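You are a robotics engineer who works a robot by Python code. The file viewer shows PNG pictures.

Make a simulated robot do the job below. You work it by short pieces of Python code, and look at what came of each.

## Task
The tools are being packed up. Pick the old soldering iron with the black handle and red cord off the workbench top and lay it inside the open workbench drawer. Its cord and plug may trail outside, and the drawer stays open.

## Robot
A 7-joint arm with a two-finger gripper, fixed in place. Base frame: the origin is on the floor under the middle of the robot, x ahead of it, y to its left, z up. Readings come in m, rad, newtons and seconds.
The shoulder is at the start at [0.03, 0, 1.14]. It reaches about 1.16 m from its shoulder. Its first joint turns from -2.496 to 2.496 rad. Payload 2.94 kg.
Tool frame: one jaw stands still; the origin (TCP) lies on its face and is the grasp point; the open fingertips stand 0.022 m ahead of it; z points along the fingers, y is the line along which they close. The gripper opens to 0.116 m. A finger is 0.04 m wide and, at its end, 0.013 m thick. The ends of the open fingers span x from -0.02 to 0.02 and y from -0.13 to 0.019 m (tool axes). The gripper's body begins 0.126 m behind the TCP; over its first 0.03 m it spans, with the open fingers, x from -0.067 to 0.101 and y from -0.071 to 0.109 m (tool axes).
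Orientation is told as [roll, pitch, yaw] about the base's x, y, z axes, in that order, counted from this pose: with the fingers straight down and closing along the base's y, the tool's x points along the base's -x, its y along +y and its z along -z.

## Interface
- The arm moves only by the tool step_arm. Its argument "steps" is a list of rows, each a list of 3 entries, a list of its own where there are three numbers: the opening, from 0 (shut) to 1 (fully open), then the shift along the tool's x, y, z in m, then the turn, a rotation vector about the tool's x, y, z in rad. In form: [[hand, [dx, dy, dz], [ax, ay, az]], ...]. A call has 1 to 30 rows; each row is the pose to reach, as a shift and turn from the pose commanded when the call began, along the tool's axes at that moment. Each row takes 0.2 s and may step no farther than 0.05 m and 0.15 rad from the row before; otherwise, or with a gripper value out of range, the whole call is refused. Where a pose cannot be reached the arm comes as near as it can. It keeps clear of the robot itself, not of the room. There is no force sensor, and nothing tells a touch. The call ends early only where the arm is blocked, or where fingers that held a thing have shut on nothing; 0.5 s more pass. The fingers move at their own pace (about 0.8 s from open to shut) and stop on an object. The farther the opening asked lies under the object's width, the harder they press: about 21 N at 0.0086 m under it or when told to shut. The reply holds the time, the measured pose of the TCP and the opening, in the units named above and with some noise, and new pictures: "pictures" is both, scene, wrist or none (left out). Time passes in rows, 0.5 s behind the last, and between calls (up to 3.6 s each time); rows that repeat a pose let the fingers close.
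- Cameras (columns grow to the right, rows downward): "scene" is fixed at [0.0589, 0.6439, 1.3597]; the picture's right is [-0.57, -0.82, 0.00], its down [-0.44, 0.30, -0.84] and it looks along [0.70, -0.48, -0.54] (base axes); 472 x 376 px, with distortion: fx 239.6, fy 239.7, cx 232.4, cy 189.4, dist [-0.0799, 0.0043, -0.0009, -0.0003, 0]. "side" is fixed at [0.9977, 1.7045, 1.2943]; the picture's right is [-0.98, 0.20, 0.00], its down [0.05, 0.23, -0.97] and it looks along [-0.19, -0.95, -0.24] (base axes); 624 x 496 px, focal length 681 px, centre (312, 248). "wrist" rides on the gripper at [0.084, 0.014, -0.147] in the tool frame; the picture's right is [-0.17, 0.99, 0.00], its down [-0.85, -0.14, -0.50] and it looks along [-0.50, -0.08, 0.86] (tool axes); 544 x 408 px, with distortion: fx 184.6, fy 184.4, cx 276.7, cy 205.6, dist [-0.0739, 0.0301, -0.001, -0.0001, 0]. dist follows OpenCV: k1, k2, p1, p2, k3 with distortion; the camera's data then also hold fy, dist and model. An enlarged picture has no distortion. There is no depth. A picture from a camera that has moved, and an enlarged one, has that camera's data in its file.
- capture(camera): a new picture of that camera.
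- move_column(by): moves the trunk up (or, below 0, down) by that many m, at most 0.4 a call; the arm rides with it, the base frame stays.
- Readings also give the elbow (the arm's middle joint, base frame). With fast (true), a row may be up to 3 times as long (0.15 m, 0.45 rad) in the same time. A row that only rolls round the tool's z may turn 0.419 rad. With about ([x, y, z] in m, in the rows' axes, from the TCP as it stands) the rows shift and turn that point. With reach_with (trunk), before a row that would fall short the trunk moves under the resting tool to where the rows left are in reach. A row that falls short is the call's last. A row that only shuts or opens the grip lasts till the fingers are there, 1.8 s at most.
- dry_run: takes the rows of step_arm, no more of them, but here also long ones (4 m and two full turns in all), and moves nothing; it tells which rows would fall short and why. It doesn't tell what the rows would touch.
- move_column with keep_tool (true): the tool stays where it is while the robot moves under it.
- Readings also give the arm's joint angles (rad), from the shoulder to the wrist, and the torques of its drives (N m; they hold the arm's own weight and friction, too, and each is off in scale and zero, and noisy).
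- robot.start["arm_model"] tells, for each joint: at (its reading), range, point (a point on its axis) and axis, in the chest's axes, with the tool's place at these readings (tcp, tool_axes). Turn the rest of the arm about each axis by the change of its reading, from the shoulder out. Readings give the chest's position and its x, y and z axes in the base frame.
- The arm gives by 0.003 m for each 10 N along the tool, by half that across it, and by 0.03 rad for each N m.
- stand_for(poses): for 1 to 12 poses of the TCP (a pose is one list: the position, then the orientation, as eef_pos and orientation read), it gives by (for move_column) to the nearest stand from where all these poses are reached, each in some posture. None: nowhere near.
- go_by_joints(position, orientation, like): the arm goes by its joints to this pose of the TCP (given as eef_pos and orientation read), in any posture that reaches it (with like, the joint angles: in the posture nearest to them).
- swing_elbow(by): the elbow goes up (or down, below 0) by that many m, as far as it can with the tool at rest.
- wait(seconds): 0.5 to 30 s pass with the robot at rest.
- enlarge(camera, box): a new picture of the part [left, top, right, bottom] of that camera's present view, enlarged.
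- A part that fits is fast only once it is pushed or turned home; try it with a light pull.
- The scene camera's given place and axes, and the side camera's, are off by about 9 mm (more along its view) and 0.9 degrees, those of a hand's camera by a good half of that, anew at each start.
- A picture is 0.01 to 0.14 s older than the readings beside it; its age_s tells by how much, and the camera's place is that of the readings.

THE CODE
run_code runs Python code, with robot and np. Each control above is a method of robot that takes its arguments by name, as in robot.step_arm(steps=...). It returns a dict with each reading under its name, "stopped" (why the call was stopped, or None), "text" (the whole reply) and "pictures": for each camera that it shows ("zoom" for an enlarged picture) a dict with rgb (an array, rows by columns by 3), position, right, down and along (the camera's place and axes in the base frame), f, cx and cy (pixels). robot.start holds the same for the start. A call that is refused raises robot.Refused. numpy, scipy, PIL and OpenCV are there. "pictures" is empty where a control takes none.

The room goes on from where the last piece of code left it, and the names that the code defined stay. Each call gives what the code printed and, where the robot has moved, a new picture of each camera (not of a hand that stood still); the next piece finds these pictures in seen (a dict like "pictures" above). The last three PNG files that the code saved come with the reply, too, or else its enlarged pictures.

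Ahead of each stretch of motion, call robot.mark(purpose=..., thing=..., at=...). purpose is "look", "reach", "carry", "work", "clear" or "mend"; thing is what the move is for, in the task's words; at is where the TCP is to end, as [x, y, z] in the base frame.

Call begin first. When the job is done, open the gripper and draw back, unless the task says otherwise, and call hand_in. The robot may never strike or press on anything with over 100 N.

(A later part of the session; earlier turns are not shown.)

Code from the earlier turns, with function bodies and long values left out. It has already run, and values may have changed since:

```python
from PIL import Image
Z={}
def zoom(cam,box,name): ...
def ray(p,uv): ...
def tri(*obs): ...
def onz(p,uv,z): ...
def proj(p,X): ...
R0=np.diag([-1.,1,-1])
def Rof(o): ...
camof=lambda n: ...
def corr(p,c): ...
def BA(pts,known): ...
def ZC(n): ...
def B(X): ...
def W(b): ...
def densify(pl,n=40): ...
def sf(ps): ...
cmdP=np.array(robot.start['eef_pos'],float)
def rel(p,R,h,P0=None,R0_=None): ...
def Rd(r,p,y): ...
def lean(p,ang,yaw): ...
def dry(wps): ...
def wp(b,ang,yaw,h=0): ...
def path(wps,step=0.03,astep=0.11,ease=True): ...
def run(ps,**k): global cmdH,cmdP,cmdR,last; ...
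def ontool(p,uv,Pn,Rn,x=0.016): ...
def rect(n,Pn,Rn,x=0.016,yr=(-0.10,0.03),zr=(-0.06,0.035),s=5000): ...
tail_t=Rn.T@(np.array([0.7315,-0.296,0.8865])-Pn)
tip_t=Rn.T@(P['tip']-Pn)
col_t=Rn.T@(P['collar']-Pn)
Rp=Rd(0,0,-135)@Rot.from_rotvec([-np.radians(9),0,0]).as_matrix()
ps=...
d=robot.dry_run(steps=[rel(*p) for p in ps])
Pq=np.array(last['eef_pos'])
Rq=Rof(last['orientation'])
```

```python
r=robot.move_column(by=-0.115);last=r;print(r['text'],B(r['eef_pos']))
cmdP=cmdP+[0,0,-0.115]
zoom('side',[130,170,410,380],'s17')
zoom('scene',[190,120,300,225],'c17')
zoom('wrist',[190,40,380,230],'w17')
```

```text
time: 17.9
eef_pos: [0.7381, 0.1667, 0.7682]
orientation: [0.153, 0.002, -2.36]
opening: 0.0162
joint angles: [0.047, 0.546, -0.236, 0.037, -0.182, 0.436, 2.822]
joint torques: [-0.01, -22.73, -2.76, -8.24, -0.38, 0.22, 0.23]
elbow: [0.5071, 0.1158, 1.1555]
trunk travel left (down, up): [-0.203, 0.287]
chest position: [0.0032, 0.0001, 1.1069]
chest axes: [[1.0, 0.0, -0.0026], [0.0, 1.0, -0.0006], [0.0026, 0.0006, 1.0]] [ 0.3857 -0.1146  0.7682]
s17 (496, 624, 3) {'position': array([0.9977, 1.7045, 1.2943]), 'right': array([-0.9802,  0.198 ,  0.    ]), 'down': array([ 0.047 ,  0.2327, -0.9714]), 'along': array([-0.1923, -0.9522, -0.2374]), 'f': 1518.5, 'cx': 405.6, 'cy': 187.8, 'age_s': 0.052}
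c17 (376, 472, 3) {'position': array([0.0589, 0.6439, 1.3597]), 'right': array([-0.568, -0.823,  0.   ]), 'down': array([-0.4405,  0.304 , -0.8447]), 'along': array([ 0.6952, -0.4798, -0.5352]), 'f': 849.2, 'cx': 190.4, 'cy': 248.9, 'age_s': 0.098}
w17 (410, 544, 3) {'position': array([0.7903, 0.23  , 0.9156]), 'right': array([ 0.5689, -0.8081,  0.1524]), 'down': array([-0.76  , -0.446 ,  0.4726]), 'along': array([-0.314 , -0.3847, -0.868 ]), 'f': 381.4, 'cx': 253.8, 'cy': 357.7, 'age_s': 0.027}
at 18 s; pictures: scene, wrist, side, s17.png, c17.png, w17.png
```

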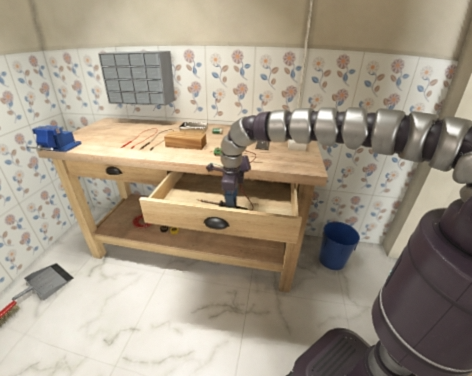

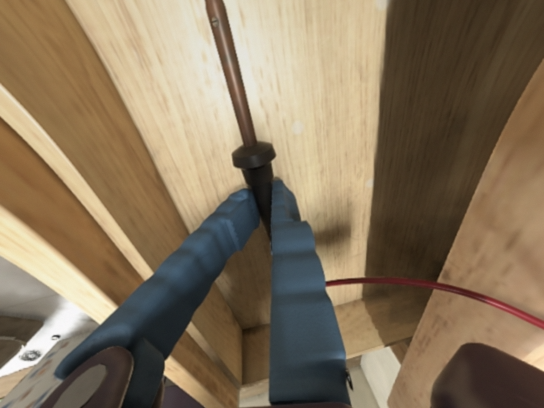

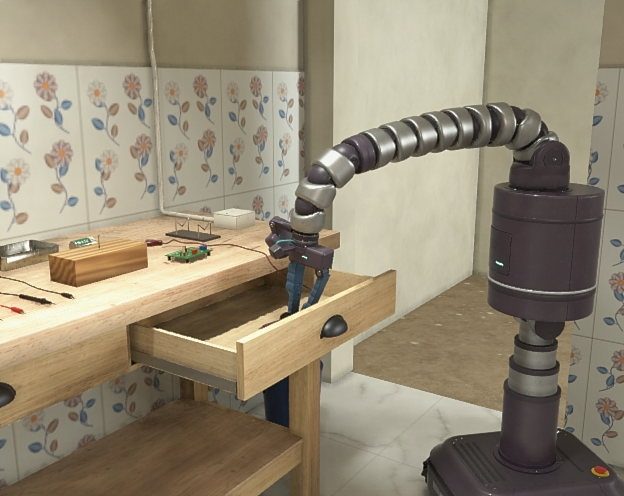

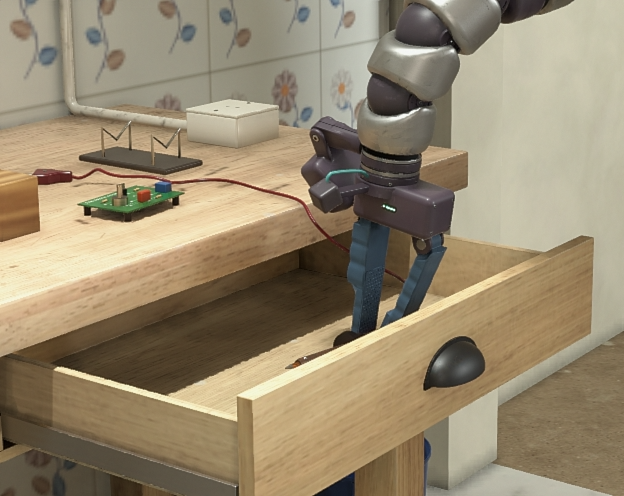

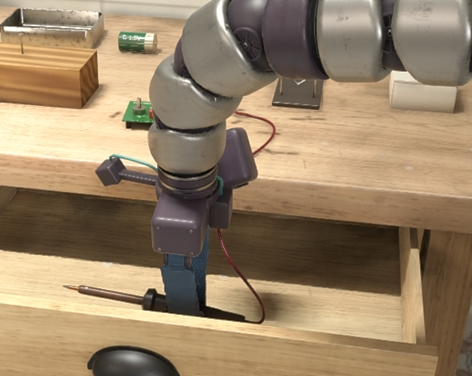

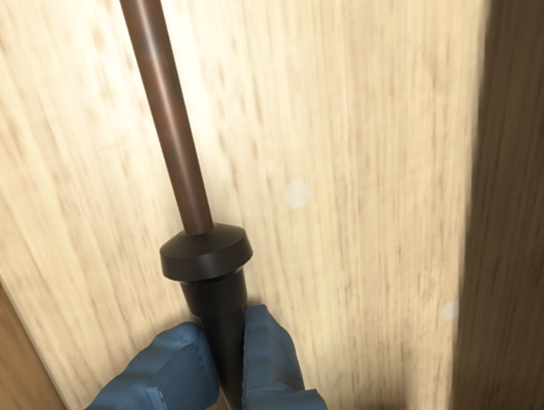

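```python
X1,e=tri((ZC('w17'),(298,194)),(ZC('w16'),(191,262)),(ZC('c16'),(171,230)));print(B(X1),e)
X2,e=tri((ZC('w17'),(451,311)),(ZC('w16'),(321,358)));print(B(X2),e)
zf=(X1[2]+X2[2]+0.7225)/3
dz=(zf+0.0272)-last['eef_pos'][2];print(zf,dz)
if -0.024<dz<-0.012:
    Tp=cmdP+[0,0,dz]
    r=run(path([(Tp,Rp,0)],step=0.01))
    if r['stopped'] is None:
        zoom('wrist',[190,40,380,230],'w18')
        robot.mark(purpose='clear',thing='soldering iron with the black handle',at=W([0.385,-0.135,0.98]).tolist())
        r=run([(Tp,Rp,0.29)])
        zoom('wrist',[190,40,380,230],'w19')
        zoom('scene',[190,150,280,225],'c19')
```

```text
[ 0.4418 -0.0728  0.7214] [0.0013, 0.0008, 0.002]
[0.3649 0.006  0.7277] [0.0001, 0.0001]
0.7238666666666668 -0.017133333333333223
time: 19.6
eef_pos: [0.7362, 0.1646, 0.75]
orientation: [0.153, 0.002, -2.36]
opening: 0.0162
joint angles: [-0.023, 0.548, -0.187, 0.052, -0.18, 0.412, 2.806]
joint torques: [1.03, -21.99, -1.99, -3.97, -0.29, -0.42, 0.21]
elbow: [0.5069, 0.12, 1.1507]
joints allow a turn about the tool's z of: [0.349, -5.76]
trunk travel left (down, up): [-0.203, 0.287]
chest position: [0.0033, 0.0018, 1.1093]
chest axes: [[1.0, 0.0001, -0.0026], [-0.0001, 1.0, -0.0007], [0.0026, 0.0007, 1.0]]
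stopped None err [-0.0032  0.0002  0.0021] [ 0.0043  0.0015 -0.0038] bench [ 0.3828 -0.1144  0.75  ]
w18 (410, 544, 3) {'position': array([0.7899, 0.2294, 0.8981]), 'right': array([ 0.5714, -0.8063,  0.1529]), 'down': array([-0.7587, -0.448 ,  0.4729]), 'along': array([-0.3128, -0.3863, -0.8678]), 'f': 381.4, 'cx': 253.8, 'cy': 357.7, 'age_s': 0.024}
time: 20.2
eef_pos: [0.7369, 0.165, 0.7502]
orientation: [0.153, 0.0, -2.36]
opening: 0.0334
joint angles: [-0.024, 0.552, -0.185, 0.045, -0.182, 0.417, 2.805]
joint torques: [0.47, -21.01, -2.54, -3.63, -0.26, 0.01, 0.25]
elbow: [0.5086, 0.1226, 1.15]
joints allow a turn about the tool's z of: [0.349, -5.76]
trunk travel left (down, up): [-0.203, 0.287]
chest position: [0.0032, 0.0019, 1.1093]
chest axes: [[1.0, 0.0, -0.0025], [0.0, 1.0, -0.0007], [0.0025, 0.0007, 1.0]]
stopped None err [-0.0025  0.0006  0.0023] [ 0.0029  0.0029 -0.0038] bench [ 0.3836 -0.1142  0.7502]
w19 (410, 544, 3) {'position': array([0.7907, 0.2295, 0.8991]), 'right': array([ 0.5689, -0.8081,  0.1524]), 'down': array([-0.7594, -0.4451,  0.4744]), 'along': array([-0.3155, -0.3857, -0.867 ]), 'f': 381.4, 'cx': 253.8, 'cy': 357.7, 'age_s': 0.024}
c19 (376, 472, 3) {'position': array([0.0589, 0.6439, 1.3597]), 'right': array([-0.568, -0.823,  0.   ]), 'down': array([-0.4405,  0.304 , -0.8447]), 'along': array([ 0.6952, -0.4798, -0.5352]), 'f': 1196.2, 'cx': 222.9, 'cy': 197.4, 'age_s': 0.061}
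at 20 s; pictures: scene, wrist, side, w18.png, w19.png, c19.png
```

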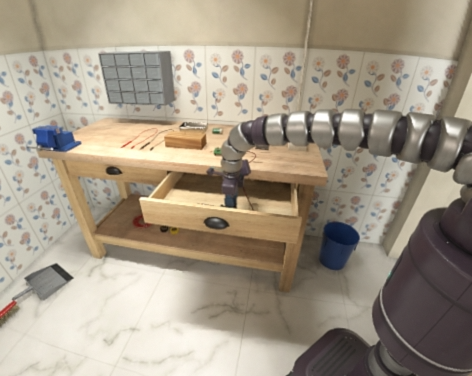

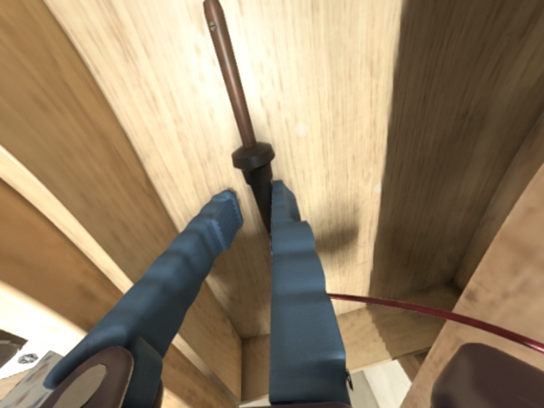

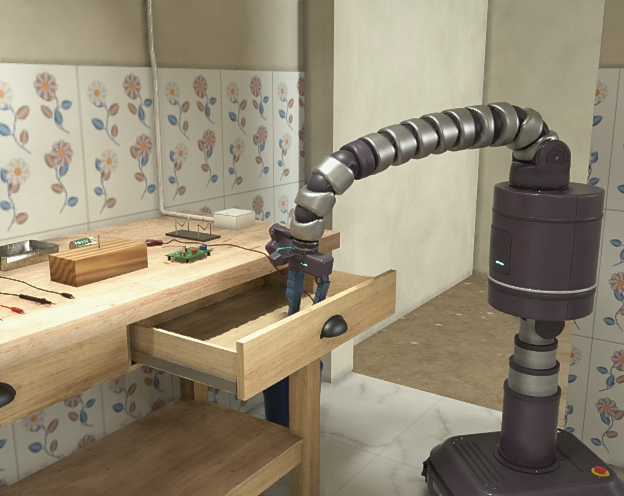

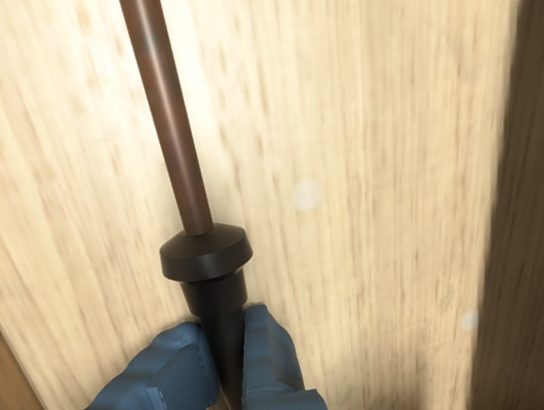

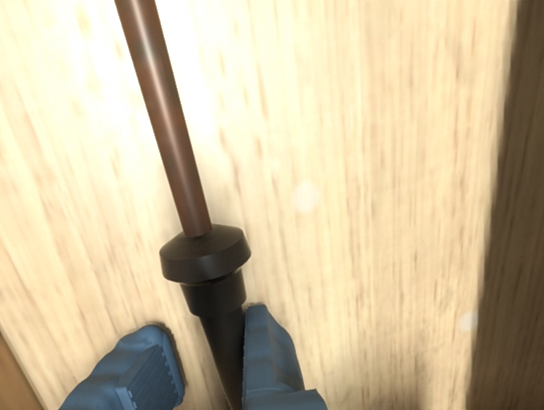

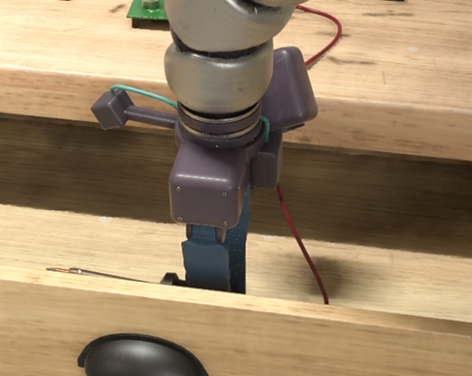

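```python
b=B(cmdP)
ps=path([(W([b[0],b[1]+0.003,b[2]+0.025]),Rp,0.3),(W([b[0],b[1]+0.002,0.87]),Rp,0.4),(W([b[0]-0.02,b[1]-0.025,0.98]),lean(W([b[0],b[1],1]),10,0)@R0.T@Rp,1.0)],step=0.03)
d=robot.dry_run(steps=[rel(*p) for p in ps]);print(len(ps),d['text'])
if d['text'].startswith('every row'):
    robot.mark(purpose='clear',thing='soldering iron with the black handle',at=ps[-1][0].tolist())
    r=run(ps)
    zoom('side',[130,170,410,380],'s20')
    zoom('scene',[180,120,310,230],'c20')
    zoom('wrist',[170,30,380,230],'w20')
```

```text
9 every row is in reach
time: 22.5
eef_pos: [0.7059, 0.1684, 0.9816]
orientation: [0.255, 0.149, -2.345]
opening: 0.1163
joint angles: [-0.058, 0.304, -0.206, 0.243, 0.08, 0.328, 2.747]
joint torques: [1.35, -20.64, 1.63, -2.26, -0.41, -1.17, 0.18]
elbow: [0.4244, 0.136, 1.3794]
joints allow a turn about the tool's z of: [0.175, -5.76]
trunk travel left (down, up): [-0.203, 0.287]
chest position: [0.0022, -0.0002, 1.1091]
chest axes: [[1.0, -0.0001, -0.0021], [0.0001, 1.0, -0.0007], [0.0021, 0.0007, 1.0]]
stopped None err [-0.0017  0.0004  0.0016] [-0.0026 -0.0042  0.0036] bench [ 0.3641 -0.1385  0.9816]
s20 (496, 624, 3) {'position': array([0.9977, 1.7045, 1.2943]), 'right': array([-0.9802,  0.198 ,  0.    ]), 'down': array([ 0.047 ,  0.2327, -0.9714]), 'along': array([-0.1923, -0.9522, -0.2374]), 'f': 1518.5, 'cx': 405.6, 'cy': 187.8, 'age_s': 0.065}
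c20 (376, 472, 3) {'position': array([0.0589, 0.6439, 1.3597]), 'right': array([-0.568, -0.823,  0.   ]), 'down': array([-0.4405,  0.304 , -0.8447]), 'along': array([ 0.6952, -0.4798, -0.5352]), 'f': 809.4, 'cx': 192.2, 'cy': 237.6, 'age_s': 0.044}
w20 (410, 544, 3) {'position': array([0.732 , 0.2272, 1.1376]), 'right': array([ 0.5433, -0.8098,  0.2215]), 'down': array([-0.8251, -0.4662,  0.3191]), 'along': array([-0.1552, -0.3562, -0.9215]), 'f': 362.5, 'cx': 275.3, 'cy': 360.2, 'age_s': 0.041}
at 22 s; pictures: scene, wrist, side, s20.png, c20.png, w20.png
```

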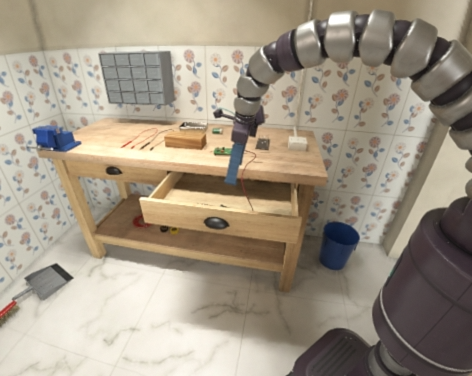

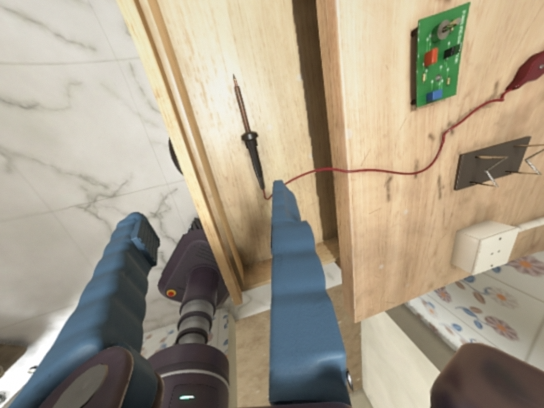

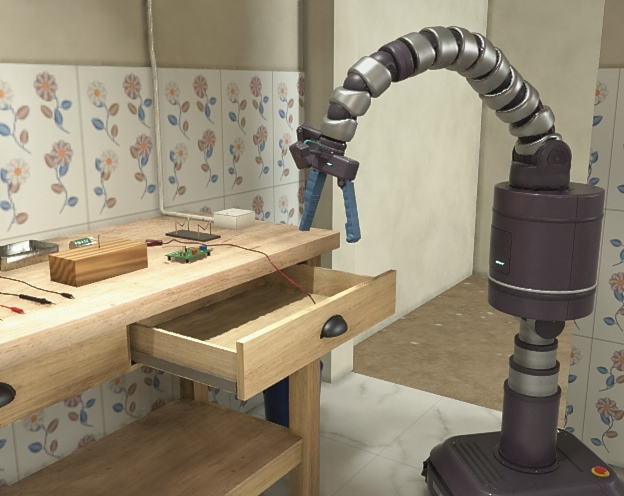

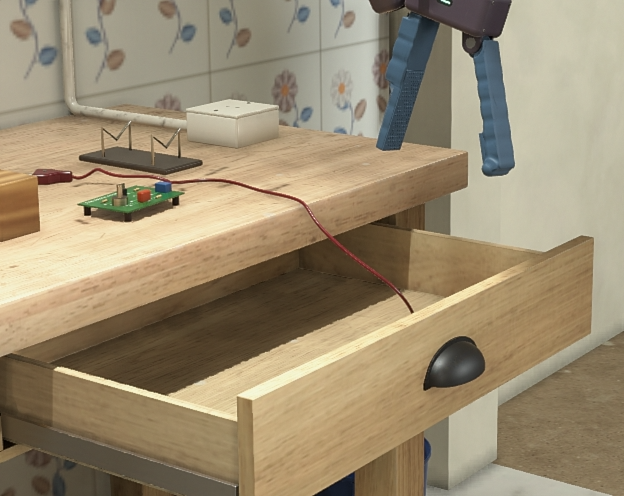

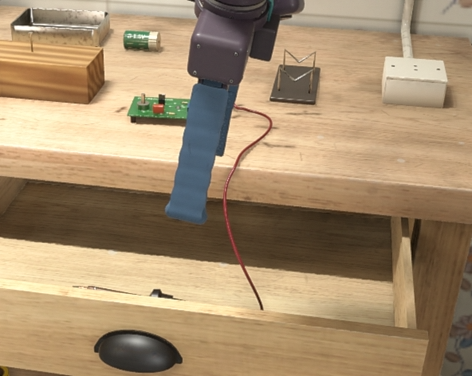

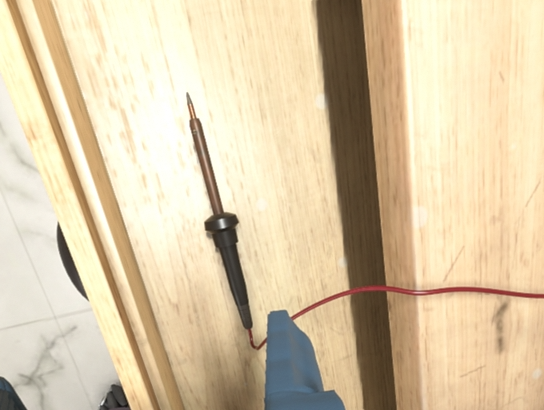

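```python
zoom('wrist',[170,30,380,230],'w21')
zoom('side',[110,240,410,420],'s21')
Image.fromarray((Z['s21']['rgb']//2+Z['s3']['rgb']//2)).save('blend.png')
print('tip',B(tri((ZC('w20'),(188,93)),(ZC('c20'),(73,286)))[0]),'collar',B(onz(ZC('w20'),(222,223),0.74)),'tail',B(onz(ZC('w20'),(248,328),0.73)))
```

```text
w21 (410, 544, 3) {'position': array([0.732 , 0.2272, 1.1376]), 'right': array([ 0.5433, -0.8098,  0.2215]), 'down': array([-0.8251, -0.4662,  0.3191]), 'along': array([-0.1552, -0.3562, -0.9215]), 'f': 362.5, 'cx': 275.3, 'cy': 360.2, 'age_s': 0.041}
s21 (496, 624, 3) {'position': array([0.9977, 1.7045, 1.2943]), 'right': array([-0.9802,  0.198 ,  0.    ]), 'down': array([ 0.047 ,  0.2327, -0.9714]), 'along': array([-0.1923, -0.9522, -0.2374]), 'f': 1417.3, 'cx': 420.2, 'cy': 77.4, 'age_s': 0.065}
tip [ 0.5398 -0.1242  0.7515] collar [ 0.4301 -0.1198  0.74  ] tail [ 0.3157 -0.1171  0.73  ]
at 22 s; pictures: w21.png, s21.png, blend.png
```

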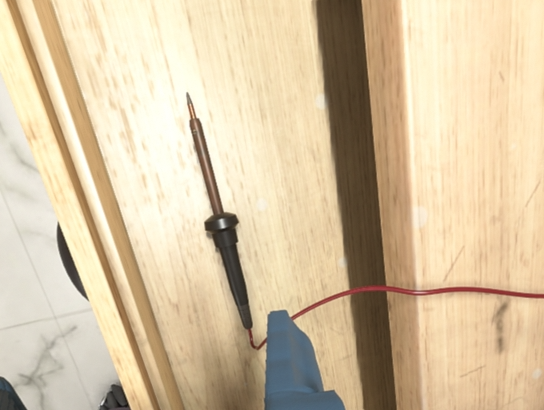

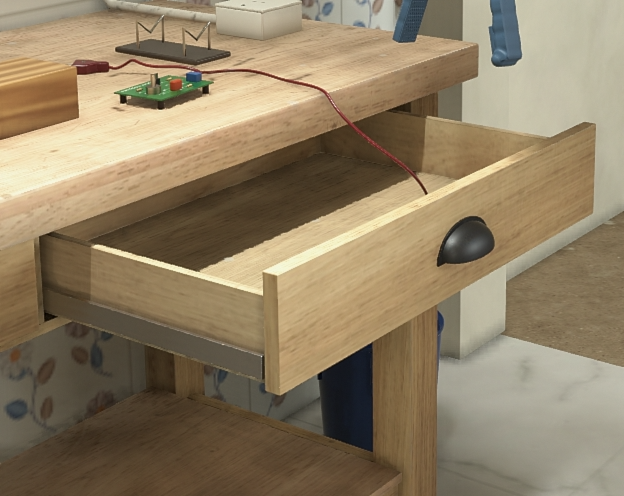

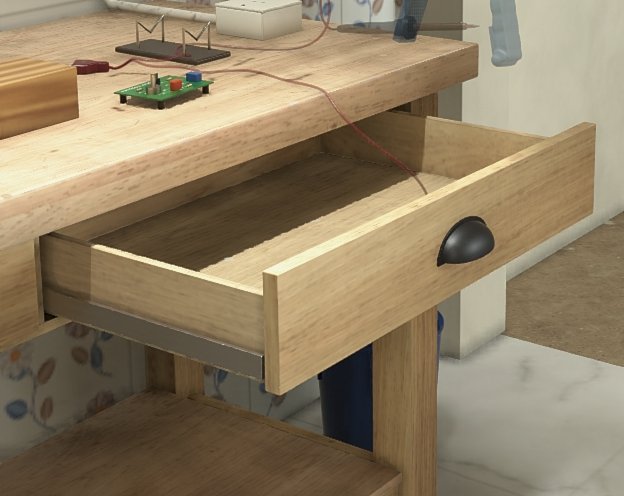

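Request:
hand_in()

```text
Handed in.
```

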